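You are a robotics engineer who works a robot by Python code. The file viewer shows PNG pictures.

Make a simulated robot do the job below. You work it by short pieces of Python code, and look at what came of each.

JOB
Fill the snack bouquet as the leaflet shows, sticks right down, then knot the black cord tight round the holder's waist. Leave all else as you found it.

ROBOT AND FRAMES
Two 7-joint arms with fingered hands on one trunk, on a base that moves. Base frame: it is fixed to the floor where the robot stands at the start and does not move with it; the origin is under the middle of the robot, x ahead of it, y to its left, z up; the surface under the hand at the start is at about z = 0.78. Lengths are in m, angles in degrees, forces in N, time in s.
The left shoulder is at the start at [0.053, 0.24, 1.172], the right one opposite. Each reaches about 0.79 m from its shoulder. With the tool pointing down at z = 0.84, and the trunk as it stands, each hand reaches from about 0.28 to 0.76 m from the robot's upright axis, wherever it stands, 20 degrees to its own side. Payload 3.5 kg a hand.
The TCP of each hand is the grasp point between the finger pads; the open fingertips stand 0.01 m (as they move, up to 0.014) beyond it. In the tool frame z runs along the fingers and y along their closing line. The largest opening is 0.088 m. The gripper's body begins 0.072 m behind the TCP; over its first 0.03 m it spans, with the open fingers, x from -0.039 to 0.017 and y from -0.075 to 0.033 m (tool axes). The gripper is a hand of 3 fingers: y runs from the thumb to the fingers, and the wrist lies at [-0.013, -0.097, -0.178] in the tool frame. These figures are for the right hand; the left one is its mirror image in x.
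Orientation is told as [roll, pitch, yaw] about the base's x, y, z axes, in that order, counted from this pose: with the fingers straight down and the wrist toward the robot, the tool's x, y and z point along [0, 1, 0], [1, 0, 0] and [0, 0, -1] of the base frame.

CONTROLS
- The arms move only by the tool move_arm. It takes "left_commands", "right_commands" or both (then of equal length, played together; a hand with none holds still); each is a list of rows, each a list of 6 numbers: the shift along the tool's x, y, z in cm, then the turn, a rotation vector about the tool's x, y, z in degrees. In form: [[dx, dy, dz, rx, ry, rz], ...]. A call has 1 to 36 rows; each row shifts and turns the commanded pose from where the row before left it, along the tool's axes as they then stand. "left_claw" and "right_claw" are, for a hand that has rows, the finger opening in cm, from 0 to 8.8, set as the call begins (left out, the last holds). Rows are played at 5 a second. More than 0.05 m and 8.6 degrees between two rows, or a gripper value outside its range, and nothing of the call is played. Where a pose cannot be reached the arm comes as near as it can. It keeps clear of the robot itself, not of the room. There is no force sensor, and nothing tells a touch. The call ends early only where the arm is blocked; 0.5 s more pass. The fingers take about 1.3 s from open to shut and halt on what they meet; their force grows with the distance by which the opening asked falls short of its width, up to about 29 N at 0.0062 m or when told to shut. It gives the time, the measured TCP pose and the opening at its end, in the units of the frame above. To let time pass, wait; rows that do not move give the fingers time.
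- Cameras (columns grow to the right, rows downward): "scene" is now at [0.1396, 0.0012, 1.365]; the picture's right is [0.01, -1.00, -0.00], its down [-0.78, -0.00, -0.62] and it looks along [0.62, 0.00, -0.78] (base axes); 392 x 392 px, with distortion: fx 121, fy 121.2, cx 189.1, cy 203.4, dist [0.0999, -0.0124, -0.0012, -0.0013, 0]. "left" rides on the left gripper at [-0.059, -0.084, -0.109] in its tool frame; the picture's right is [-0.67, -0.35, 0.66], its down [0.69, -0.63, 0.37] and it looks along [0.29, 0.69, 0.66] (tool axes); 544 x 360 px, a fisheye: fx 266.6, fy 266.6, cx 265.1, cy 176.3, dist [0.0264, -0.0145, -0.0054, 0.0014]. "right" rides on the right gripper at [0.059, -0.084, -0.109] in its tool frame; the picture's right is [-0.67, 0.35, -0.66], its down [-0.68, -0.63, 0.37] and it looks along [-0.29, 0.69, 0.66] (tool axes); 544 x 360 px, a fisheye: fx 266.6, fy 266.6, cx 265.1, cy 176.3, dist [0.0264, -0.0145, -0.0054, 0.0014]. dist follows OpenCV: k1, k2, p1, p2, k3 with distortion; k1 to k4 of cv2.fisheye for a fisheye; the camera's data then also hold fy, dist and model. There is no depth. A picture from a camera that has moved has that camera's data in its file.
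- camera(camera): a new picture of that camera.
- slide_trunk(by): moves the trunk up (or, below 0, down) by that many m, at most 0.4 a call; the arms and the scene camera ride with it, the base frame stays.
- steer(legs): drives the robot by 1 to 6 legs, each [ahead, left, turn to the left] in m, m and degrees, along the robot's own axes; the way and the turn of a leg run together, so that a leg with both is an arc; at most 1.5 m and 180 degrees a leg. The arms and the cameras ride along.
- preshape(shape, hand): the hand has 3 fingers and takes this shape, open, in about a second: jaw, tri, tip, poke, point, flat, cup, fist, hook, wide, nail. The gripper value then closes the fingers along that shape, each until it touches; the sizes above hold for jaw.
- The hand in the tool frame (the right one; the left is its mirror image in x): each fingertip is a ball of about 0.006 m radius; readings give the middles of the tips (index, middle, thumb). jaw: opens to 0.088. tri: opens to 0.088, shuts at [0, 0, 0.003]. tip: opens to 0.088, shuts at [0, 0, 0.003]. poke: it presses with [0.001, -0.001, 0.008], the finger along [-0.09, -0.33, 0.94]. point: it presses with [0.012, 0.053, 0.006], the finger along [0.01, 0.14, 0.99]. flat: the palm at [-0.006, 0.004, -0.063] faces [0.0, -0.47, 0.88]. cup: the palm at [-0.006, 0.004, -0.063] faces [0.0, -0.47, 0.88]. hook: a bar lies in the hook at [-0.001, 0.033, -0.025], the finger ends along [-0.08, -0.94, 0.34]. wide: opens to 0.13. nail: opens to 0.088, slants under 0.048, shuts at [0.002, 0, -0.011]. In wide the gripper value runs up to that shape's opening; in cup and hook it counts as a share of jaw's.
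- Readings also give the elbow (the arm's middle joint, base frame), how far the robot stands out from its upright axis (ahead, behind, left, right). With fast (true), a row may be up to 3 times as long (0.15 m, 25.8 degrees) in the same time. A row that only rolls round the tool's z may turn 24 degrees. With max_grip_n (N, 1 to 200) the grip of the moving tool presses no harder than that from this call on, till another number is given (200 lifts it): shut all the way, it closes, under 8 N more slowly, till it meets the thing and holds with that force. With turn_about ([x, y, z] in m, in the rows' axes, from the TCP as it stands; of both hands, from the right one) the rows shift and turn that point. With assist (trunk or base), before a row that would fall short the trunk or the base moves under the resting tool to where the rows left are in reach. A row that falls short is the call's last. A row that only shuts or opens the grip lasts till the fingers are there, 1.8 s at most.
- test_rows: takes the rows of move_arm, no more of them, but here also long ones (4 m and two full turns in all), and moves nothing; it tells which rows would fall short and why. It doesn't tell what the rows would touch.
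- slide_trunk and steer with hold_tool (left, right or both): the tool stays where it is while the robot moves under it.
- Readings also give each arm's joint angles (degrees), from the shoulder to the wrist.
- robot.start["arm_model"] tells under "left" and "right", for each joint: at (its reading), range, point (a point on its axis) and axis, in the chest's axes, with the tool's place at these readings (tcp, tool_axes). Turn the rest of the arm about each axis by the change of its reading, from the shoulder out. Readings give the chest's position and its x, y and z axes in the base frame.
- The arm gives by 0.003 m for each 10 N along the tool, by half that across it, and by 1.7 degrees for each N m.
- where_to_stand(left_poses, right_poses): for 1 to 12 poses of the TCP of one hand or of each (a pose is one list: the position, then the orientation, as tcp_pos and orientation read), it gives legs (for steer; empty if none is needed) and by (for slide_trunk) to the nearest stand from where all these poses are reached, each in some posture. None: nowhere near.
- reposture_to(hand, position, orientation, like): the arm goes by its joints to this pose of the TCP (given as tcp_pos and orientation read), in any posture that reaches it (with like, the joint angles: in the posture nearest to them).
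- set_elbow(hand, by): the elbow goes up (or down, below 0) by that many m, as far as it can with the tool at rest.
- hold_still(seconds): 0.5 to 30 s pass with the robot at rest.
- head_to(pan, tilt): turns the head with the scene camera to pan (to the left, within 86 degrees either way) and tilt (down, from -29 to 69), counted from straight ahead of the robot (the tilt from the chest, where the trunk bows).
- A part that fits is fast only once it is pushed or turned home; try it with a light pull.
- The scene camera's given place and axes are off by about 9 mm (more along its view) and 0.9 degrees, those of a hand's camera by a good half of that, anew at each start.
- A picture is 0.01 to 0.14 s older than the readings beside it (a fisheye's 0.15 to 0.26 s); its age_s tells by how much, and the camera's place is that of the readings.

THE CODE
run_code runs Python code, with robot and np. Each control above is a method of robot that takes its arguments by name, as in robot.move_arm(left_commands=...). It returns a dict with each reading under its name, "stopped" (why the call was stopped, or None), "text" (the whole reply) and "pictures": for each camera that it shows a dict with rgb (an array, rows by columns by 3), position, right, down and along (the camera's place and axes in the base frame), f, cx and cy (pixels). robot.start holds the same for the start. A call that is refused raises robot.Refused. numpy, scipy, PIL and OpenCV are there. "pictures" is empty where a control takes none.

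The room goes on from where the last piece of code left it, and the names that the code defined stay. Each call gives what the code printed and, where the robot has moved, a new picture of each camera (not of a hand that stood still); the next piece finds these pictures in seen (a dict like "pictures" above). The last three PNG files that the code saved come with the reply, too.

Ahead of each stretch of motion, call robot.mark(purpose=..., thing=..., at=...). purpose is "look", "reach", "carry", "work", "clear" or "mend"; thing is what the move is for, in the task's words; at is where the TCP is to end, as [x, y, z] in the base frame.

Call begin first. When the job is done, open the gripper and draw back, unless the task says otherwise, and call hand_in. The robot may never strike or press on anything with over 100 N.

Request:
begin()

```text
The code runs in /workdir/runs/start0.
t: 0.0
left_tcp_pos: [0.4031, 0.2342, 0.9824]
left_orientation: [0.0, 0.1, 0.0]
left_finger_gap: 0.0877
left_shape: jaw
left_fingertips: [[-0.0047, 0.0492, 0.0015], [0.0088, 0.0508, 0.0031], [-0.0001, -0.0507, 0.0003]]
left_joint angles: [26.4, 30.4, -2.7, 141.1, 98.6, -161.0, 104.0]
left_elbow: [0.1821, 0.3782, 0.9355]
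right_tcp_pos: [0.4023, -0.0429, 1.2427]
right_orientation: [0.1, 0.0, 0.1]
right_finger_gap: 0.0876
right_shape: jaw
right_fingertips: [[0.0052, 0.0491, 0.0026], [-0.0086, 0.0494, 0.003], [0.0005, -0.0499, 0.0008]]
right_joint angles: [133.1, 56.6, -77.8, 113.2, -117.7, 107.7, -128.2]
right_elbow: [0.2611, -0.3415, 1.3987]
trunk travel left (down, up): [-0.25, 0.205]
robot x, y, heading: [-0.0012, 0.0023, 0.1]
stands out: [0.467, 0.23, 0.446, 0.396]
chest position: [0.0069, 0.0001, 1.1736]
chest axes: [[0.9935, -0.0001, -0.1141], [0.0, 1.0, -0.0005], [0.1141, 0.0005, 0.9935]]
head pan, tilt: [0.4, 45.0]
at 0 s; pictures: scene, right, left
```

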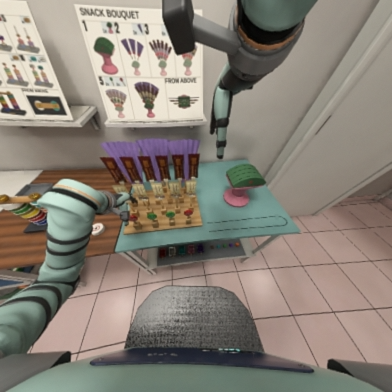

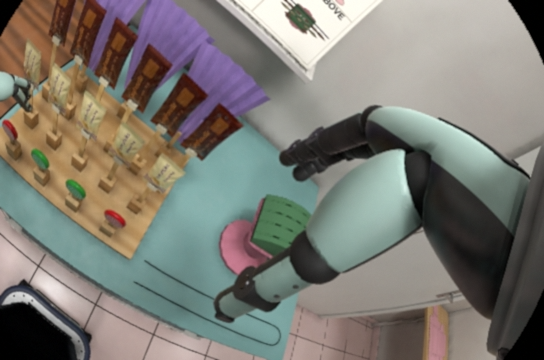

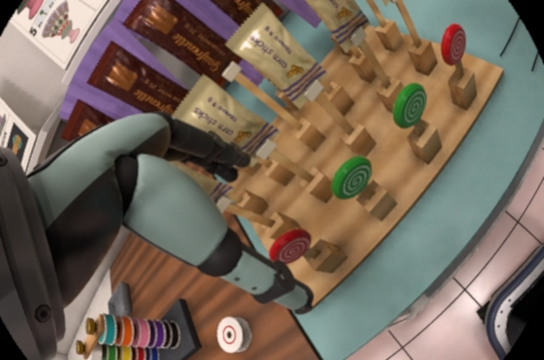

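```python
from PIL import Image
import cv2, os, json
print(robot.start.keys())
for k,v in robot.start.items():
    if k not in('pictures','text'): print(k, v)
P=robot.start['pictures']
for c in P:
    print(c,{k:v for k,v in P[c].items() if k!='rgb'})
def up(img,box,s,name):
    x0,y0,x1,y1=box
    im=Image.fromarray(img[y0:y1,x0:x1]).resize((int((x1-x0)*s),int((y1-y0)*s)),Image.BICUBIC)
    im.save(name)
up(P['scene']['rgb'],(60,0,220,130),7,'a.png')
up(P['scene']['rgb'],(90,120,310,270),5,'b.png')
up(P['right']['rgb'],(0,0,544,360),2.4,'c.png')
print(os.listdir('.'))
```

```text
dict_keys(['stopped', 'text', 't', 'left_tcp_pos', 'left_orientation', 'left_finger_gap', 'left_shape', 'left_fingertips', 'left_joint angles', 'left_elbow', 'right_tcp_pos', 'right_orientation', 'right_finger_gap', 'right_shape', 'right_fingertips', 'right_joint angles', 'right_elbow', 'trunk travel left (down, up)', 'robot x, y, heading', 'stands out', 'chest position', 'chest axes', 'head pan, tilt', 'pictures', 'arm_model'])
stopped None
t 0.0
left_tcp_pos [0.4031, 0.2342, 0.9824]
left_orientation [0.0, 0.1, 0.0]
left_finger_gap 0.0877
left_shape jaw
left_fingertips [[-0.0047, 0.0492, 0.0015], [0.0088, 0.0508, 0.0031], [-0.0001, -0.0507, 0.0003]]
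left_joint angles [26.4, 30.4, -2.7, 141.1, 98.6, -161.0, 104.0]
left_elbow [0.1821, 0.3782, 0.9355]
right_tcp_pos [0.4023, -0.0429, 1.2427]
right_orientation [0.1, 0.0, 0.1]
right_finger_gap 0.0876
right_shape jaw
right_fingertips [[0.0052, 0.0491, 0.0026], [-0.0086, 0.0494, 0.003], [0.0005, -0.0499, 0.0008]]
right_joint angles [133.1, 56.6, -77.8, 113.2, -117.7, 107.7, -128.2]
right_elbow [0.2611, -0.3415, 1.3987]
trunk travel left (down, up) [-0.25, 0.205]
robot x, y, heading [-0.0012, 0.0023, 0.1]
stands out [0.467, 0.23, 0.446, 0.396]
chest position [0.0069, 0.0001, 1.1736]
chest axes [[0.9935, -0.0001, -0.1141], [0.0, 1.0, -0.0005], [0.1141, 0.0005, 0.9935]]
head pan, tilt [0.4, 45.0]
arm_model {'left': {'at': [26.4, 30.4, -2.7, 141.14, 98.57, -160.97, 104.04], 'range': [[-66.0, 170.0], [-23.0, 147.0], [-147.0, 147.0], [2.0, 144.0], [-164.0, 164.0], [-164.0, 164.0], [-172.0, 172.0]], 'point': [[0.037, 0.1724, 0.001], [0.0459, 0.2392, 0.0031], [0.0852, 0.2823, -0.066], [0.2027, 0.3777, -0.2154], [0.2514, 0.3386, -0.1426], [0.2952, 0.2455, 0.0223], [0.3332, 0.2455, -0.0175]], 'axis': [[0.0008, -0.9552, -0.296], [0.8947, -0.1316, 0.4269], [-0.4347, -0.4764, 0.7643], [0.0605, -0.8622, -0.503], [-0.2253, 0.4791, -0.8484], [-0.9531, 0.2099, -0.2179], [-0.6904, -0.001, 0.7235]], 'slides': [False, False, False, False, False, False, False], 'tcp': [0.4121, 0.233, -0.1431], 'tool_axes': [[-0.0004, 1.0, 0.001], [0.9933, 0.0003, 0.116], [0.116, 0.0011, -0.9933]]}, 'right': {'at': [133.14, 56.63, -77.79, 113.2, -117.7, 107.75, -128.21], 'range': [[-66.0, 170.0], [-23.0, 147.0], [-147.0, 147.0], [2.0, 144.0], [-164.0, 164.0], [-164.0, 164.0], [-172.0, 172.0]], 'point': [[0.0371, -0.1736, 0.0009], [0.0515, -0.2311, 0.0329], [0.1023, -0.2718, 0.0956], [0.2296, -0.3412, 0.2513], [0.2536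, -0.2517, 0.2763], [0.2656, -0.0578, 0.2824], [0.3035, -0.0577, 0.2425]], 'axis': [[-0.0007, -0.9555, 0.2951], [0.6855, -0.2153, -0.6955], [0.5619, -0.4512, 0.6934], [-0.7679, 0.0273, 0.64], [0.0614, 0.9976, 0.0312], [-0.149, 0.5366, -0.8306], [0.6892, 0.0019, -0.7246]], 'slides': [False, False, False, False, False, False, False], 'tcp': [0.3821, -0.0447, 0.1168], 'tool_axes': [[-0.0013, 1.0, 0.0014], [0.9934, 0.0011, 0.1144], [0.1144, 0.0015, -0.9934]]}}
scene {'position': array([1.396e-01, 1.200e-03, 1.365e+00]), 'right': array([ 6.4e-03, -1.0e+00, -3.0e-04]), 'down': array([-0.7833, -0.0048, -0.6216]), 'along': array([ 0.6216,  0.0042, -0.7833]), 'f': 121.0, 'cx': 189.1, 'cy': 203.4, 'fy': 121.2, 'dist': array([ 0.0999, -0.0124, -0.0012, -0.0013,  0.    ]), 'model': 'radial', 'age_s': 0.028}
right {'position': array([0.3197, 0.0141, 1.3536]), 'right': array([ 0.352 , -0.6695,  0.6541]), 'down': array([-0.6293, -0.6866, -0.3641]), 'along': array([ 0.6929, -0.2835, -0.663 ]), 'f': 266.6, 'cx': 265.1, 'cy': 176.3, 'fy': 266.6, 'dist': array([ 0.0264, -0.0145, -0.0054,  0.0014]), 'model': 'fisheye', 'age_s': 0.188}
left {'position': array([0.3186, 0.1757, 1.0916]), 'right': array([-0.348 , -0.6695, -0.6562]), 'down': array([-0.629 ,  0.6858, -0.3661]), 'along': array([ 0.6951,  0.2853, -0.6598]), 'f': 266.6, 'cx': 265.1, 'cy': 176.3, 'fy': 266.6, 'dist': array([ 0.0264, -0.0145, -0.0054,  0.0014]), 'model': 'fisheye', 'age_s': 0.194}
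['now.json', '.link', '.new', 'a.png', '.mark', 'c.png', '.shown', 'printed.txt', 'pics', 'b.png']
at 0 s; pictures: a.png, b.png, c.png
```

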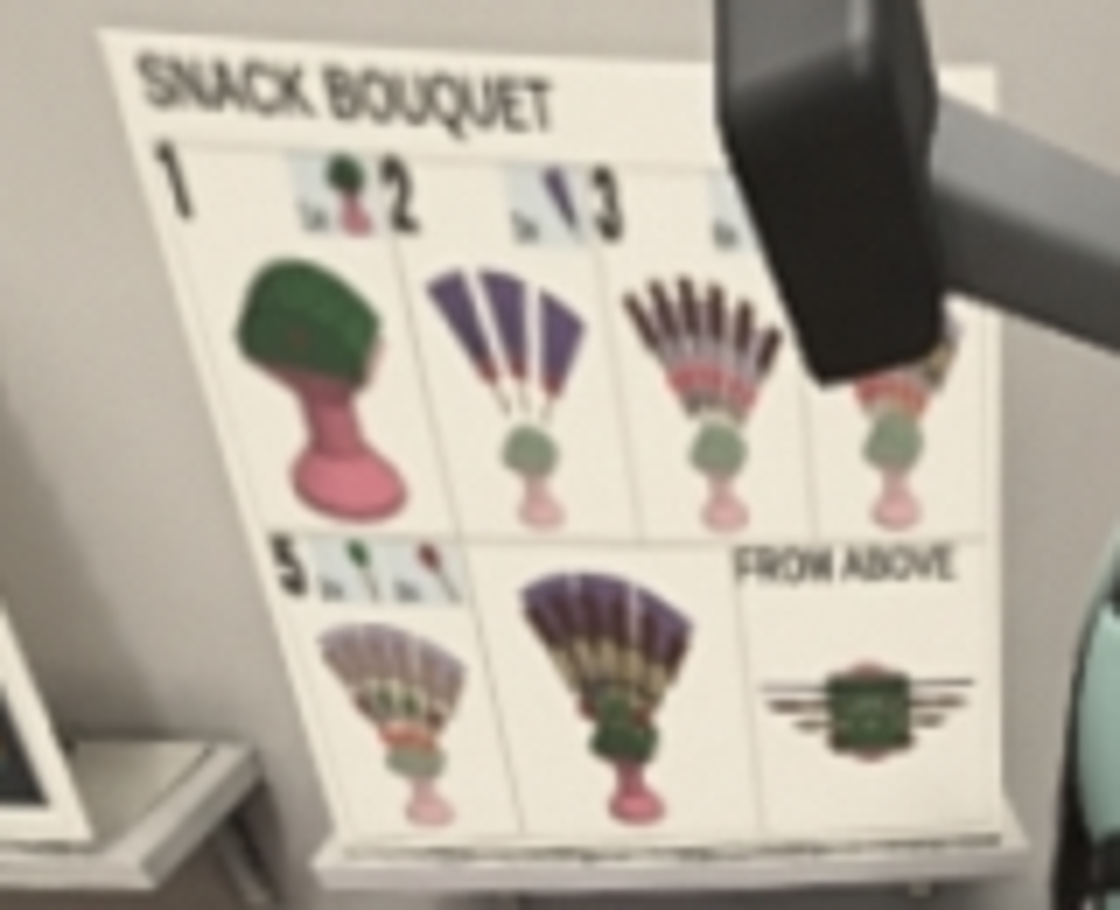

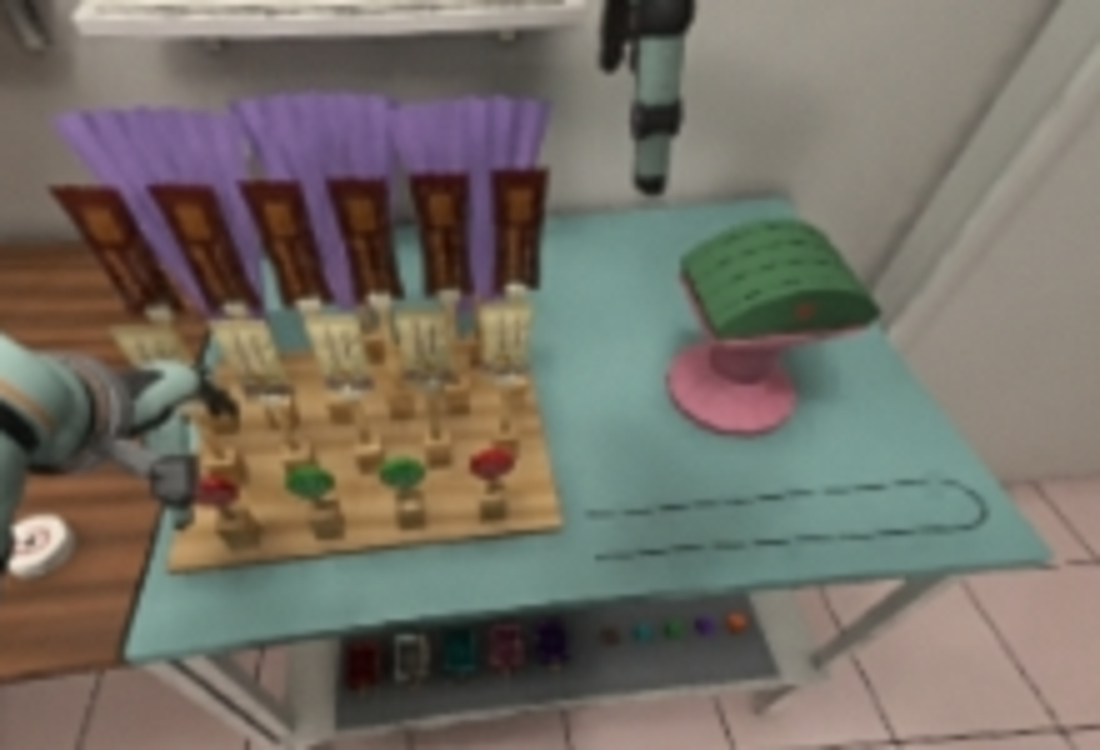

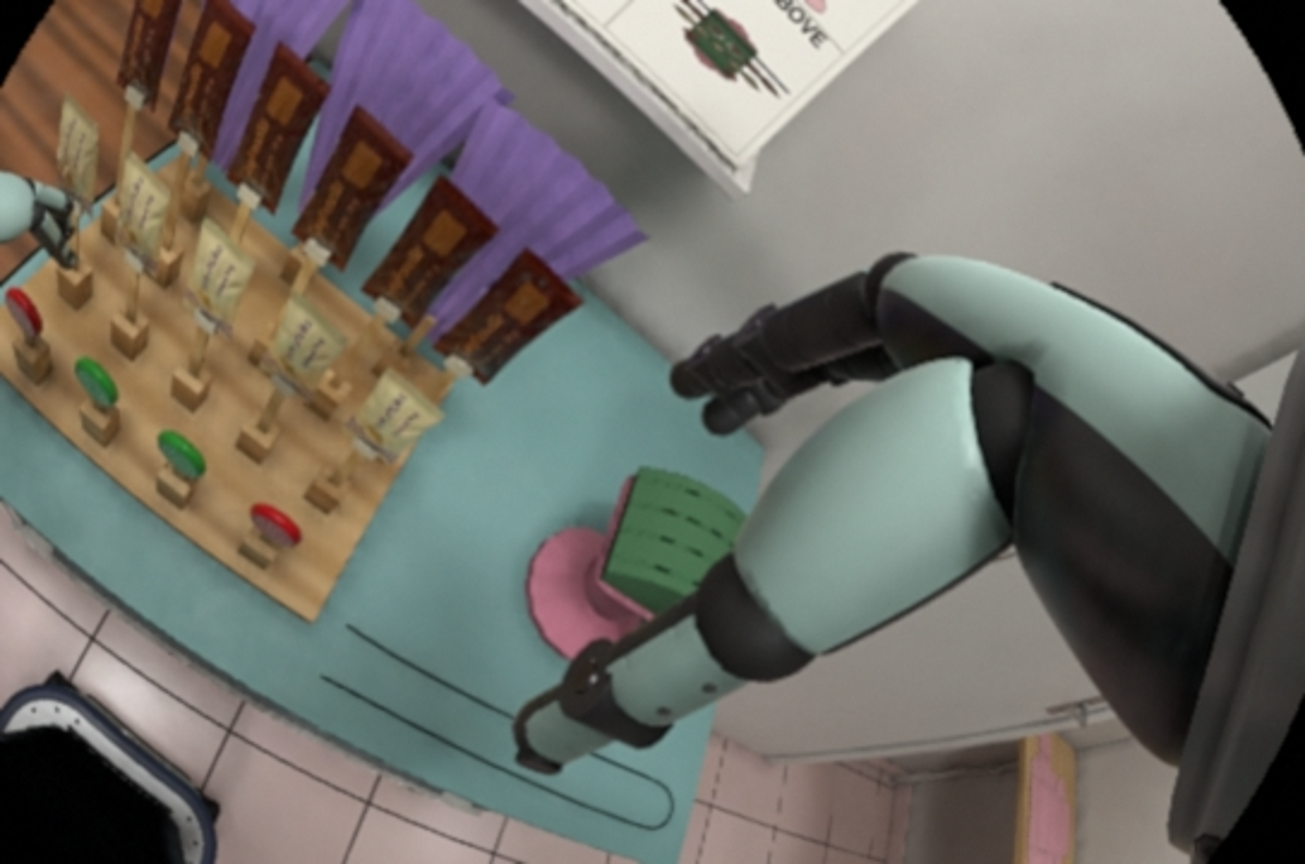

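```python
lib = r'''
import numpy as np, cv2, pickle
from PIL import Image, ImageDraw
from scipy.spatial.transform import Rotation as Rot
from scipy.optimize import least_squares
def camR(c): 
    M=np.array([c['right'],c['down'],c['along']],float).T
    U,_,Vt=np.linalg.svd(M); return U@Vt
def Kof(c): return np.array([[c['f'],0,c['cx']],[0,c.get('fy',c['f']),c['cy']],[0,0,1.]])
def proj(c,X):
    X=np.asarray(X,float); one=X.ndim==1; X=X.reshape(-1,3)
    Y=(X-np.array(c['position']))@camR(c)
    d=np.array(c['dist'],float)
    if c['model']=='fisheye':
        r=np.hypot(Y[:,0],Y[:,1])+1e-12; th=np.arctan2(r,Y[:,2])
        td=th*(1+d[0]*th**2+d[1]*th**4+d[2]*th**6+d[3]*th**8)
        x=Y[:,0]/r*td; y=Y[:,1]/r*td
    else:
        a=Y[:,0]/Y[:,2]; b=Y[:,1]/Y[:,2]; r2=a*a+b*b
        k=1+d[0]*r2+d[1]*r2**2+d[4]*r2**3
        x=a*k+2*d[2]*a*b+d[3]*(r2+2*a*a); y=b*k+d[2]*(r2+2*b*b)+2*d[3]*a*b
    uv=np.stack([c['f']*x+c['cx'],c.get('fy',c['f'])*y+c['cy']],1)
    return uv[0] if one else uv
def ray(c,uv):
    uv=np.asarray(uv,float); one=uv.ndim==1; uv=uv.reshape(-1,2)
    d=np.array(c['dist'],float)
    x=(uv[:,0]-c['cx'])/c['f']; y=(uv[:,1]-c['cy'])/c.get('fy',c['f'])
    if c['model']=='fisheye':
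        td=np.hypot(x,y)+1e-12; th=td.copy()
        for i in range(20):
            f=th*(1+d[0]*th**2+d[1]*th**4+d[2]*th**6+d[3]*th**8)-td
            fp=1+3*d[0]*th**2+5*d[1]*th**4+7*d[2]*th**6+9*d[3]*th**8
            th=th-f/fp
        D=np.stack([np.sin(th)*x/td,np.sin(th)*y/td,np.cos(th)],1)
    else:
        a=x.copy(); b=y.copy()
        for i in range(60):
            r2=a*a+b*b; k=1+d[0]*r2+d[1]*r2**2+d[4]*r2**3
            a2=(x-(2*d[2]*a*b+d[3]*(r2+2*a*a)))/k; b2=(y-(d[2]*(r2+2*b*b)+2*d[3]*a*b))/k
            a=0.5*a+0.5*a2; b=0.5*b+0.5*b2
        D=np.stack([a,b,np.ones_like(a)],1); D/=np.linalg.norm(D,axis=1,keepdims=True)
    D=D@camR(c).T
    return D[0] if one else D
def onplane(c,uv,p0,n):
    D=ray(c,uv); o=np.array(c['position']); n=np.array(n,float)
    t=((np.array(p0)-o)@n)/(D@n)
    return o+D*np.asarray(t)[...,None]
def onz(c,uv,z): return onplane(c,uv,[0,0,z],[0,0,1])
def tri(obs):
    A=np.zeros((3,3)); b=np.zeros(3)
    for c,uv in obs:
        d=ray(c,uv); M=np.eye(3)-np.outer(d,d); A+=M; b+=M@np.array(c['position'])
    X=np.linalg.solve(A,b)
    return X,[np.round(proj(c,X)-np.array(uv),1) for c,uv in obs]
def up(img,box,s,name=None,grid=0,pts=None):
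    x0,y0,x1,y1=box
    im=Image.fromarray(img[y0:y1,x0:x1]).resize((int((x1-x0)*s),int((y1-y0)*s)),Image.BICUBIC)
    dr=ImageDraw.Draw(im)
    if grid:
        for x in range(-(-x0//grid)*grid,x1,grid):
            X=(x-x0+0.5)*s; dr.line([X,0,X,8],fill=(255,255,0)); dr.text((X+2,8),str(x),fill=(255,255,0))
            for y in range(-(-y0//grid)*grid,y1,grid):
                Y=(y-y0+0.5)*s; dr.point([(X,Y),(X+1,Y),(X-1,Y),(X,Y+1),(X,Y-1)],fill=(0,255,255))
        for y in range(-(-y0//grid)*grid,y1,grid):
            Y=(y-y0+0.5)*s; dr.line([0,Y,8,Y],fill=(255,255,0)); dr.text((10,Y-5),str(y),fill=(255,255,0))
    if pts is not None:
        for p in pts:
            X=(p[0]-x0+0.5)*s; Y=(p[1]-y0+0.5)*s; dr.ellipse([X-2,Y-2,X+2,Y+2],outline=(255,0,0))
    if name: im.save(name)
    return im
def sample(c,X):
    sh=X.shape[:2]; uv=proj(c,X.reshape(-1,3)).reshape(sh+(2,)).astype(np.float32)
    out=cv2.remap(c['rgb'],uv[...,0],uv[...,1],cv2.INTER_CUBIC)
    return out
def rect(c,o,u,v,ur,vr,res,name=None,grid=0,pts=None):
    """picture of plane: columns along u from ur[0] to ur[1], rows along v from vr[0] to vr[1]"""
    o=np.array(o,float);u=np.array(u,float);v=np.array(v,float)
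    su=np.sign(ur[1]-ur[0]); sv=np.sign(vr[1]-vr[0])
    a=np.arange(ur[0],ur[1],res*su); b=np.arange(vr[0],vr[1],res*sv)
    X=o+a[None,:,None]*u+b[:,None,None]*v
    im=Image.fromarray(sample(c,X)); dr=ImageDraw.Draw(im)
    if grid:
        ga=np.arange(np.ceil(min(ur)/grid),np.floor(max(ur)/grid)+1)*grid; gb=np.arange(np.ceil(min(vr)/grid),np.floor(max(vr)/grid)+1)*grid
        for x in ga:
            X=(x-ur[0])/res*su; dr.line([X,0,X,8],fill=(255,255,0)); dr.text((X+2,8),'%.0f'%(x*1000),fill=(255,255,0))
            for y in gb:
                Y=(y-vr[0])/res*sv; dr.point([(X,Y),(X+1,Y),(X-1,Y),(X,Y+1),(X,Y-1)],fill=(0,255,255))
        for y in gb:
            Y=(y-vr[0])/res*sv; dr.line([0,Y,8,Y],fill=(255,255,0)); dr.text((10,Y-5),'%.0f'%(y*1000),fill=(255,255,0))
    if pts is not None:
        for p in pts:
            q=onplane(c,proj(c,p),o,np.cross(u,v))-o
            X=(q@u-ur[0])/res*su; Y=(q@v-vr[0])/res*sv; dr.ellipse([X-2,Y-2,X+2,Y+2],outline=(255,0,0))
    if name: im.save(name)
    return im
def top(c,z,xr,yr,res,name=None,grid=0,pts=None):
    return rect(c,[0,0,z],[0,1,0],[1,0,0],(max(yr),min(yr)),(max(xr),min(xr)),res,name,grid,pts)
def virt(c,target,fov,size=900,upv=(0,0,1),name=None,aspect=1.0):
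    """upright pinhole view from the camera place toward target; returns a camera dict"""
    o=np.array(c['position']); a=np.array(target,float)-o; a/=np.linalg.norm(a)
    r=np.cross(a,upv); r/=np.linalg.norm(r); d=np.cross(a,r)
    W=size;H=int(size*aspect); f=W/2/np.tan(np.radians(fov/2))
    xx,yy=np.meshgrid((np.arange(W)-W/2)/f,(np.arange(H)-H/2)/f)
    X=o+a+xx[...,None]*r+yy[...,None]*d
    v=dict(position=o,right=r,down=d,along=a,f=f,fy=f,cx=W/2,cy=H/2,dist=np.zeros(5),model='radial',rgb=sample(c,X))
    if name: Image.fromarray(v['rgb']).save(name)
    return v
def hcat(ims,name):
    W=sum(i.width for i in ims)+4*(len(ims)-1); H=max(i.height for i in ims)
    o=Image.new('RGB',(W,H)); x=0
    for i in ims: o.paste(i,(x,0)); x+=i.width+4
    if name:o.save(name)
    return o
def vcat(ims,name):
    H=sum(i.height for i in ims)+4*(len(ims)-1); W=max(i.width for i in ims)
    o=Image.new('RGB',(W,H)); x=0
    for i in ims: o.paste(i,(0,x)); x+=i.height+4
    if name:o.save(name)
    return o
R0=np.array([[0,1,0],[1,0,0],[0,0,-1.]]).T
def o2R(o): return Rot.from_euler('xyz',o,degrees=True).as_matrix()@R0
def R2o(R): return Rot.from_matrix(R@R0.T).as_euler('xyz',degrees=True)
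def unit(v): v=np.array(v,float); return v/np.linalg.norm(v)
def rv(axis,deg): return Rot.from_rotvec(unit(axis)*np.radians(deg)).as_matrix()
np.set_printoptions(precision=4,suppress=True,linewidth=160)
'''
open('lib.py','w').write(lib); exec(lib)
S0=P['scene'];Rr0=P['right'];L0=P['left']
top(S0,0.78,(0.25,0.85),(0.45,-0.55),0.0008,'a.png',grid=0.05)
top(Rr0,0.78,(0.25,0.85),(0.45,-0.55),0.0008,'b.png',grid=0.05)
up(L0['rgb'],(0,0,544,360),2.6,'c.png',grid=20)
```

```text
at 0 s; pictures: a.png, b.png, c.png
```

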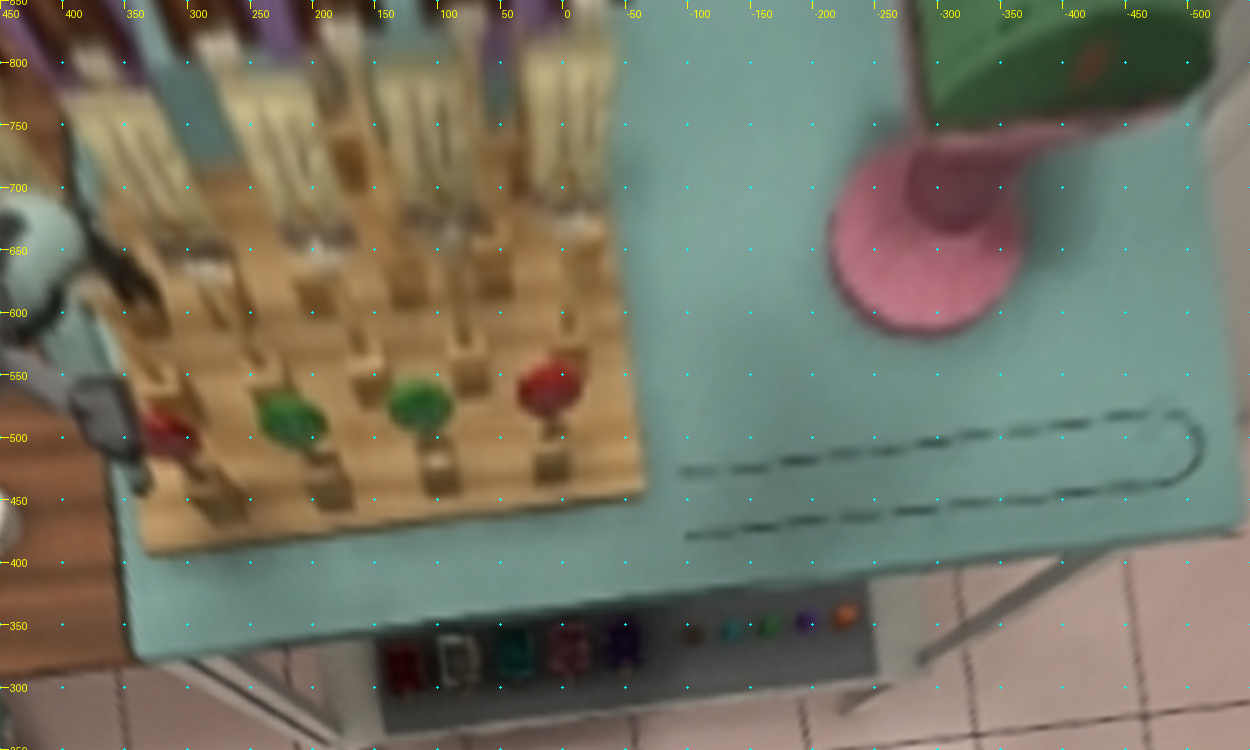

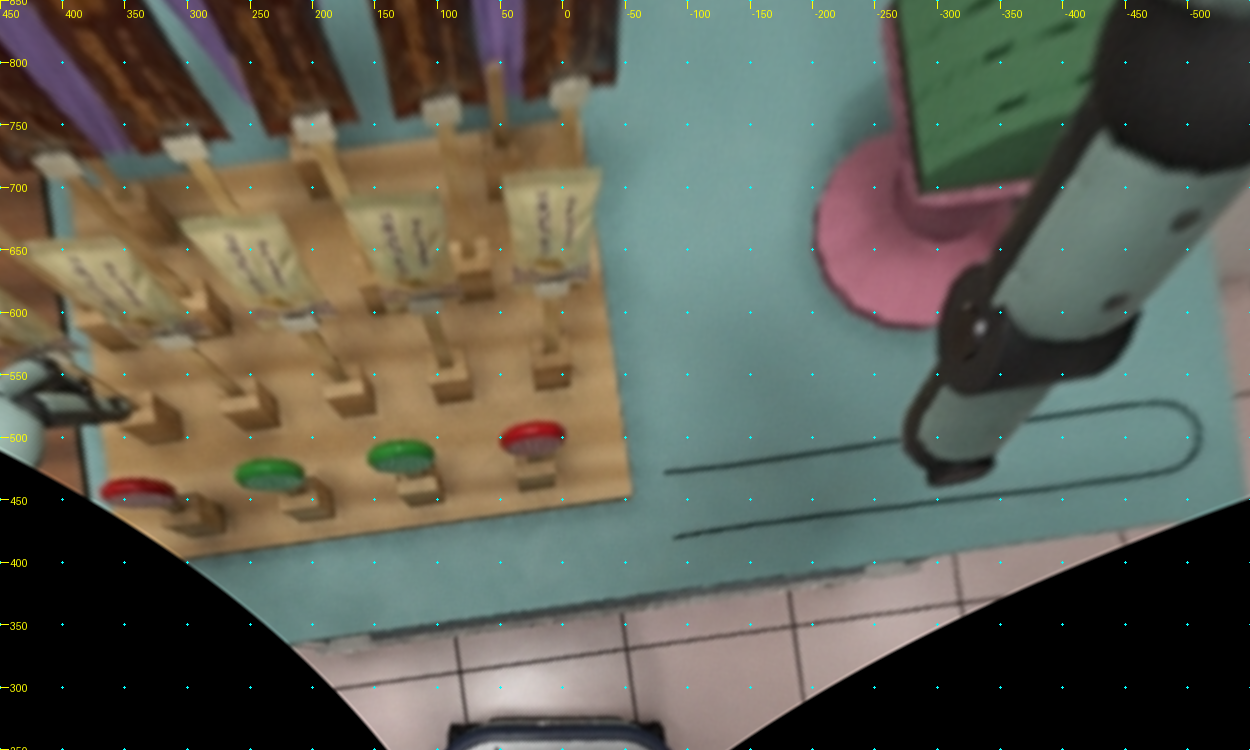

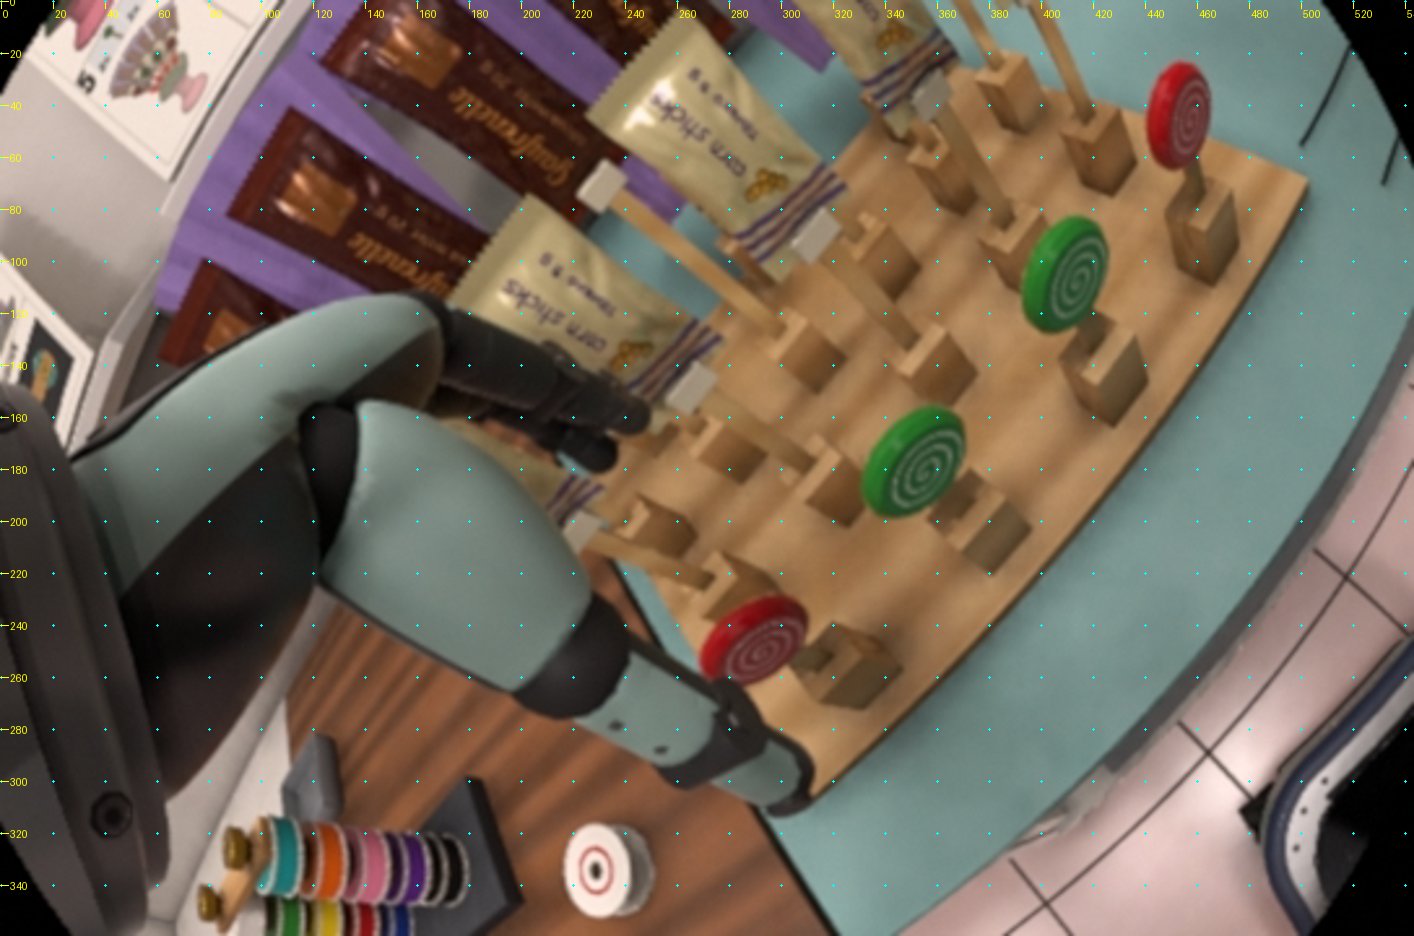

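```python
vR=virt(Rr0,[0.6,0.15,0.9],75,1300,name=None,aspect=0.85)
vL=virt(L0,[0.6,0.17,0.9],100,1300,name=None,aspect=0.85)
vS=virt(S0,[0.6,0.15,0.9],62,1300,name=None,aspect=0.85)
up(vR['rgb'],(0,0,1300,1105),1,'a.png',grid=100)
up(vL['rgb'],(0,0,1300,1105),1,'b.png',grid=100)
up(vS['rgb'],(0,0,1300,1105),1,'c.png',grid=100)
```

```text
at 0 s; pictures: a.png, b.png, c.png
```

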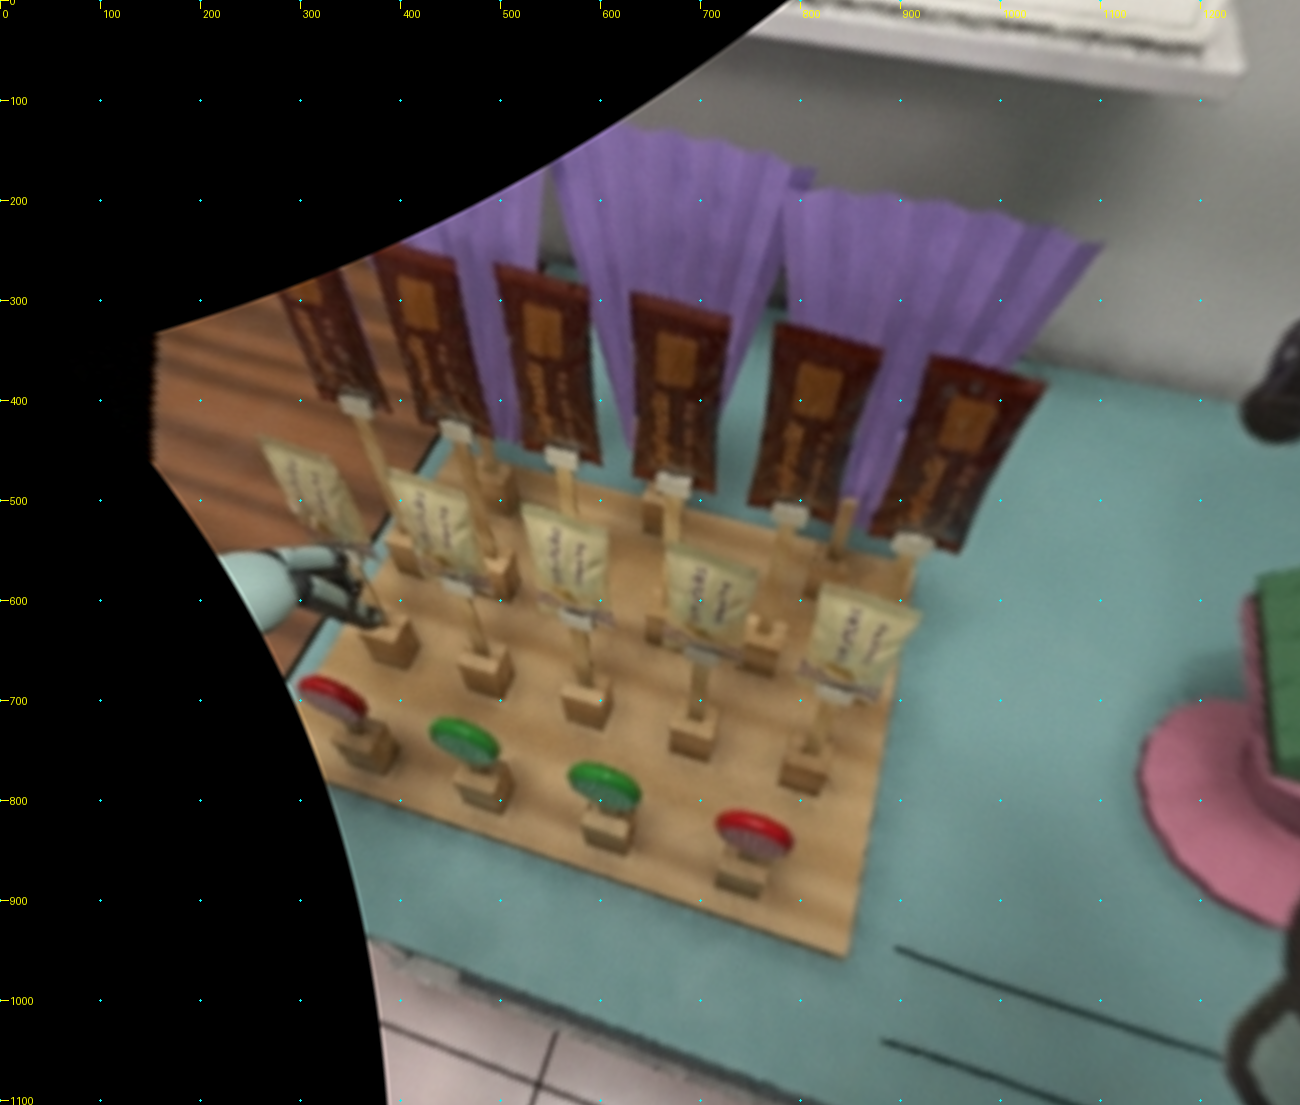

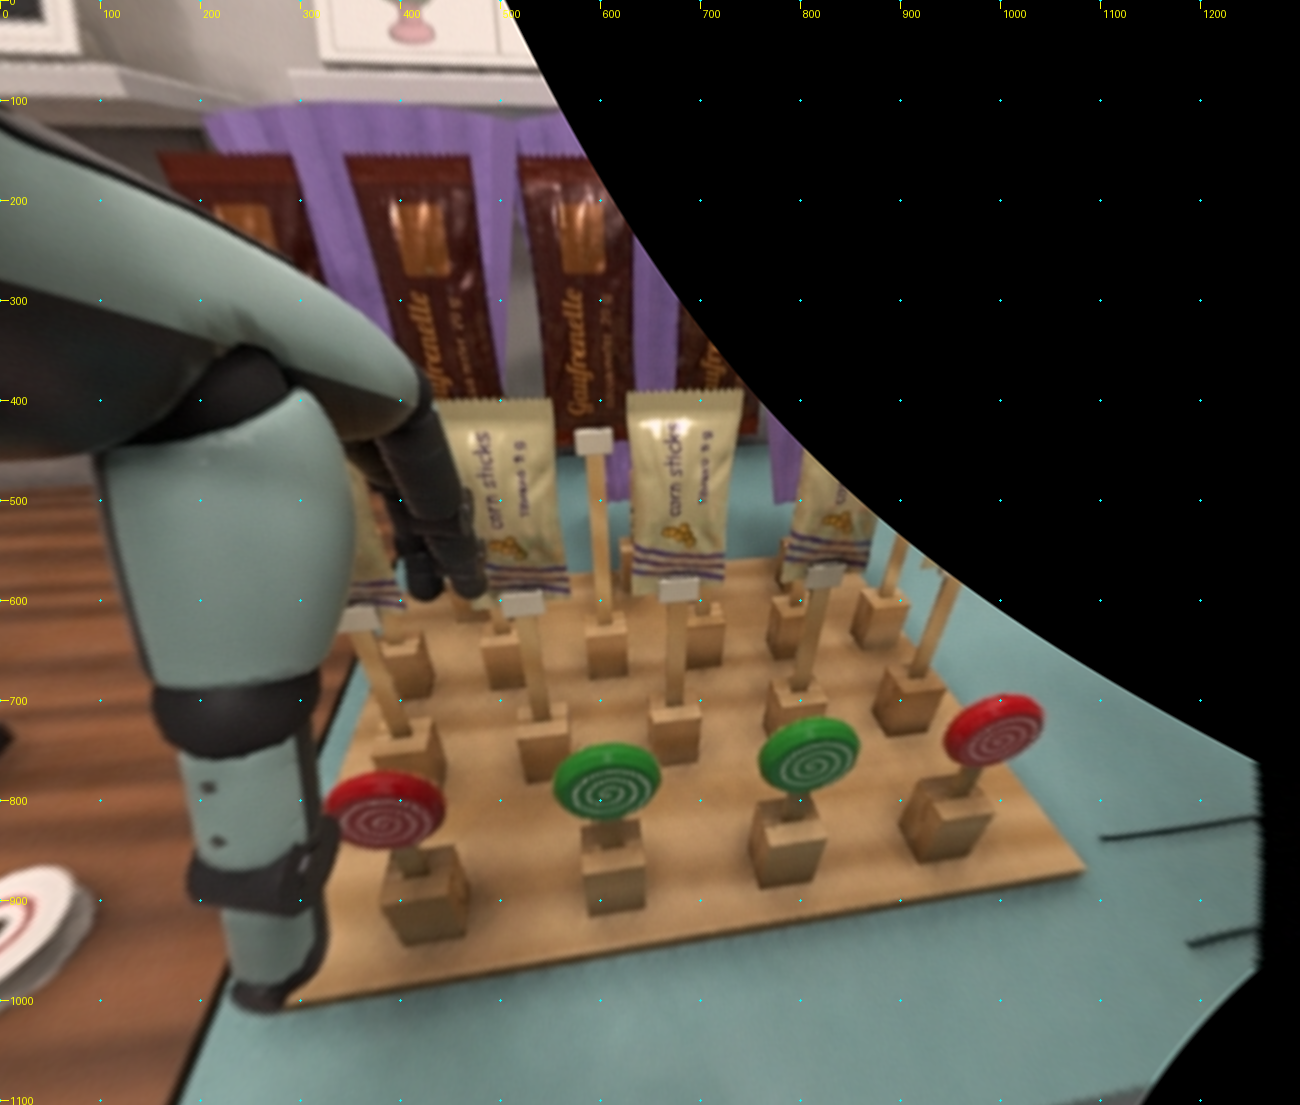

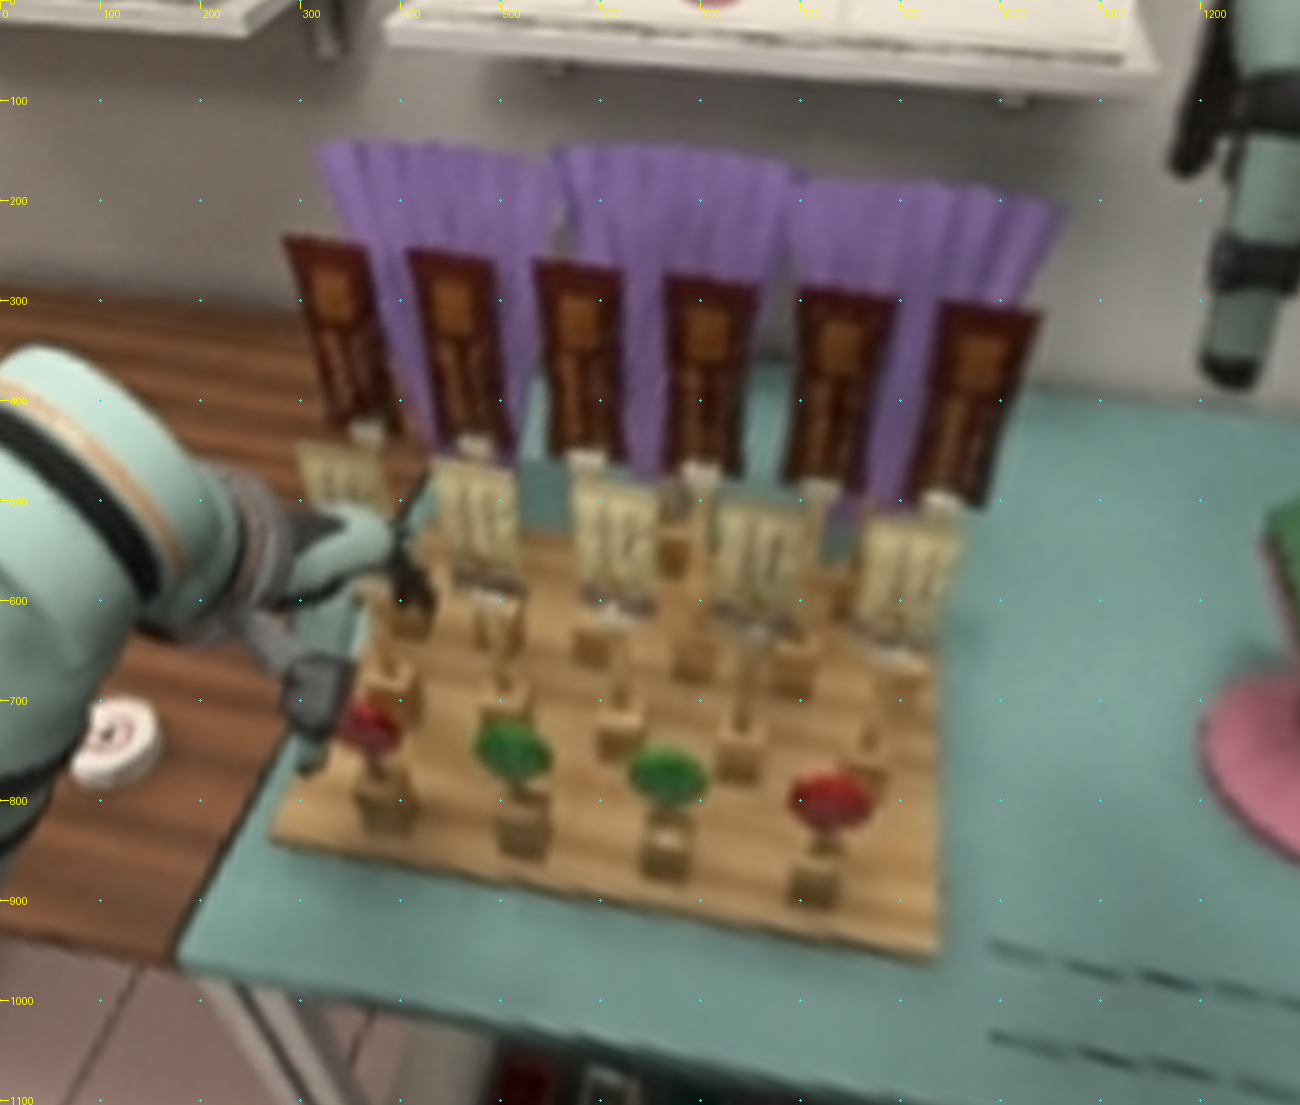

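```python
def T(name,*obs):
    X,e=tri(obs); print(name,X,e); return X
lo=[T('lolli',(vR,a),(vL,b),(vS,c)) for a,b,c in zip([(333,697),(465,742),(604,786),(754,835)],[(385,810),(607,781),(809,755),(993,731)],[(372,725),(513,750),(667,775),(831,800)])]
T('corn2',(vR,(458,586)),(vL,(523,602)),(vS,(494,598)))
T('corn3',(vR,(577,616)),(vL,(679,589)),(vS,(617,616)))
T('corn4',(vR,(701,654)),(vL,(825,575)),(vS,(755,634)))
T('corn5',(vR,(833,694)),(vS,(893,657)))
for a,c in zip([(355,405),(456,430),(561,458),(673,485),(789,515),(912,545)],[(367,433),(475,447),(587,459),(700,473),(820,488),(940,503)]): T('bar',(vR,a),(vS,c))
T('bar3',(vR,(561,458)),(vL,(594,441)),(vS,(587,459)))
T('bar3 topL',(vR,(496,262)),(vL,(516,156)),(vS,(534,258)))
T('bar2 topR',(vR,(456,259)),(vL,(470,155)),(vS,(497,260)))
T('bar6 topR',(vR,(1047,381)),(vS,(1043,311)))
T('fan3 topR',(vR,(1104,243)),(vS,(1068,207)))
T('fan1 topL',(vL,(203,117)),(vS,(316,147)))
T('board FR',(vR,(848,957)),(vL,(1084,873)),(vS,(938,955)))
T('cord e1',(vR,(894,948)),(vL,(1101,838)),(vS,(988,943)))
T('cord e2',(vR,(881,1042)),(vL,(1188,944)),(vS,(990,1035)))
T('ledge R',(vR,(1243,68)),(vS,(1158,70)))
T('ledge L',(vL,(290,72)),(vS,(386,40)))
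T('corn3 topL',(vR,(523,506)),(vL,(627,391)),(vS,(573,476)))
T('fan2 bottom',(vL,(620,502)),(vS,(650,500)))
```

```text
lolli [0.4245 0.2578 0.912 ] [array([9.2, 5.7]), array([19.7,  4.3]), array([-21.1, -11.8])]
lolli [0.4432 0.1853 0.8927] [array([10.1, -1.5]), array([12.1, 11.2]), array([-16.6,  -7.8])]
lolli [0.4568 0.1022 0.8874] [array([11.3, -1.2]), array([ 8.2, 11. ]), array([-14.3,  -7.2])]
lolli [0.469  0.0163 0.8854] [array([11.7, -1.4]), array([ 7.9, 10. ]), array([-13.5,  -6. ])]
corn2 [0.5087 0.2234 0.9338] [array([10.5,  4.5]), array([12.4,  3.9]), array([-20.1,  -9.2])]
corn3 [0.5255 0.1543 0.9254] [array([10.5,  4.2]), array([6.5, 6.2]), array([-15.4,  -9.9])]
corn4 [0.5369 0.079  0.9234] [array([13. ,  2.6]), array([7. , 7.3]), array([-17.5,  -9.1])]
corn5 [0.5494 0.0021 0.9133] [array([14.1,  6.3]), array([-15.2,  -3.9])]
bar [0.5542 0.3089 0.9969] [array([11.1, 11.7]), array([-11.3, -11.3])]
bar [0.5681 0.2505 0.9902] [array([11.7, 11.4]), array([-12.2, -10.7])]
bar [0.5782 0.1874 0.9883] [array([12.1, 10.2]), array([-12.9,  -9.3])]
bar [0.5989 0.1274 0.9755] [array([11.9,  8.1]), array([-12.7,  -6.8])]
bar [0.6153 0.0615 0.967 ] [array([13. ,  6.8]), array([-13.7,  -5. ])]
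bar [ 0.6383 -0.0066  0.9527] [array([11.8,  4.1]), array([-12.2,  -2.2])]
bar3 [0.5896 0.1955 0.9768] [array([10.8,  4.9]), array([8.1, 3. ]), array([-18.,  -8.])]
bar3 topL [0.5924 0.22   1.0991] [array([13.5, 10.1]), array([11.2,  3. ]), array([-21.2, -11. ])]
bar2 topR [0.5848 0.2368 1.0995] [array([14.3, 11.8]), array([10.9,  2. ]), array([-21.4, -11.7])]
bar6 topR [ 0.6757 -0.035   1.0622] [array([15.8,  3. ]), array([-14.4,  -0.5])]
fan3 topR [ 0.7966 -0.042   1.0645] [array([14.5,  1.6]), array([-13. ,   0.2])]
fan1 topL [0.6353 0.3619 1.1142] [array([19.9,  3.6]), array([-13.5,  -0.4])]
board FR [ 0.4561 -0.0608  0.7838] [array([ 8.4, -0.5]), array([4.2, 6.5]), array([-9.1, -3.5])]
cord e1 [ 0.4751 -0.0863  0.7797] [array([10. , -0.8]), array([5.5, 8.7]), array([-10.7,  -5.3])]
cord e2 [ 0.423  -0.0935  0.7784] [array([ 9.3, -2.3]), array([ 7.4, 11.1]), array([-9.3, -4.5])]
ledge R [ 1.042  -0.0962  1.0644] [array([13.1, -1.7]), array([-11. ,   2.5])]
ledge L [0.7299 0.3635 1.1408] [array([14. ,  4.3]), array([-11.6,  -2. ])]
corn3 topL [0.5211 0.175  1.0242] [array([10.5,  4. ]), array([13.9,  6.9]), array([-19.9,  -9.9])]
fan2 bottom [0.6729 0.1816 0.8867] [array([12.5, 10.5]), array([-11.3, -13.9])]
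at 0 s; pictures: none, as the robot has not moved
```

```python
import time
a=up(S0['rgb'],(100,220,290,392),5,grid=20)
a.save('a.png')
hcat([up(Rr0['rgb'],(0,220,200,360),4,grid=20),up(L0['rgb'],(400,180,544,360),4,grid=20)],'b.png')
hR=virt(Rr0,[0.66,-0.29,0.88],35,700); hS=virt(S0,[0.66,-0.29,0.88],30,700)
hcat([up(hR['rgb'],(0,0,700,700),1,grid=50),up(hS['rgb'],(0,0,700,700),1,grid=50)],'c.png')
for z in (0.1,0.2,0.3,0.4,0.5,0.6): print(z,onz(S0,(190,286),z),onz(Rr0,(55,300),z),onz(L0,(500,255),z))
```

```text
0.1 [ 0.2538 -0.0059  0.1   ] [0.2412 0.0203 0.1   ] [0.3177 0.0158 0.1   ]
0.2 [ 0.2448 -0.0053  0.2   ] [0.2475 0.0199 0.2   ] [0.3178 0.032  0.2   ]
0.3 [ 0.2357 -0.0047  0.3   ] [0.2538 0.0194 0.3   ] [0.3179 0.0481 0.3   ]
0.4 [ 0.2267 -0.0042  0.4   ] [0.26   0.0189 0.4   ] [0.318  0.0642 0.4   ]
0.5 [ 0.2177 -0.0036  0.5   ] [0.2663 0.0184 0.5   ] [0.3181 0.0803 0.5   ]
0.6 [ 0.2087 -0.0031  0.6   ] [0.2725 0.0179 0.6   ] [0.3181 0.0964 0.6   ]
at 0 s; pictures: a.png, b.png, c.png
```

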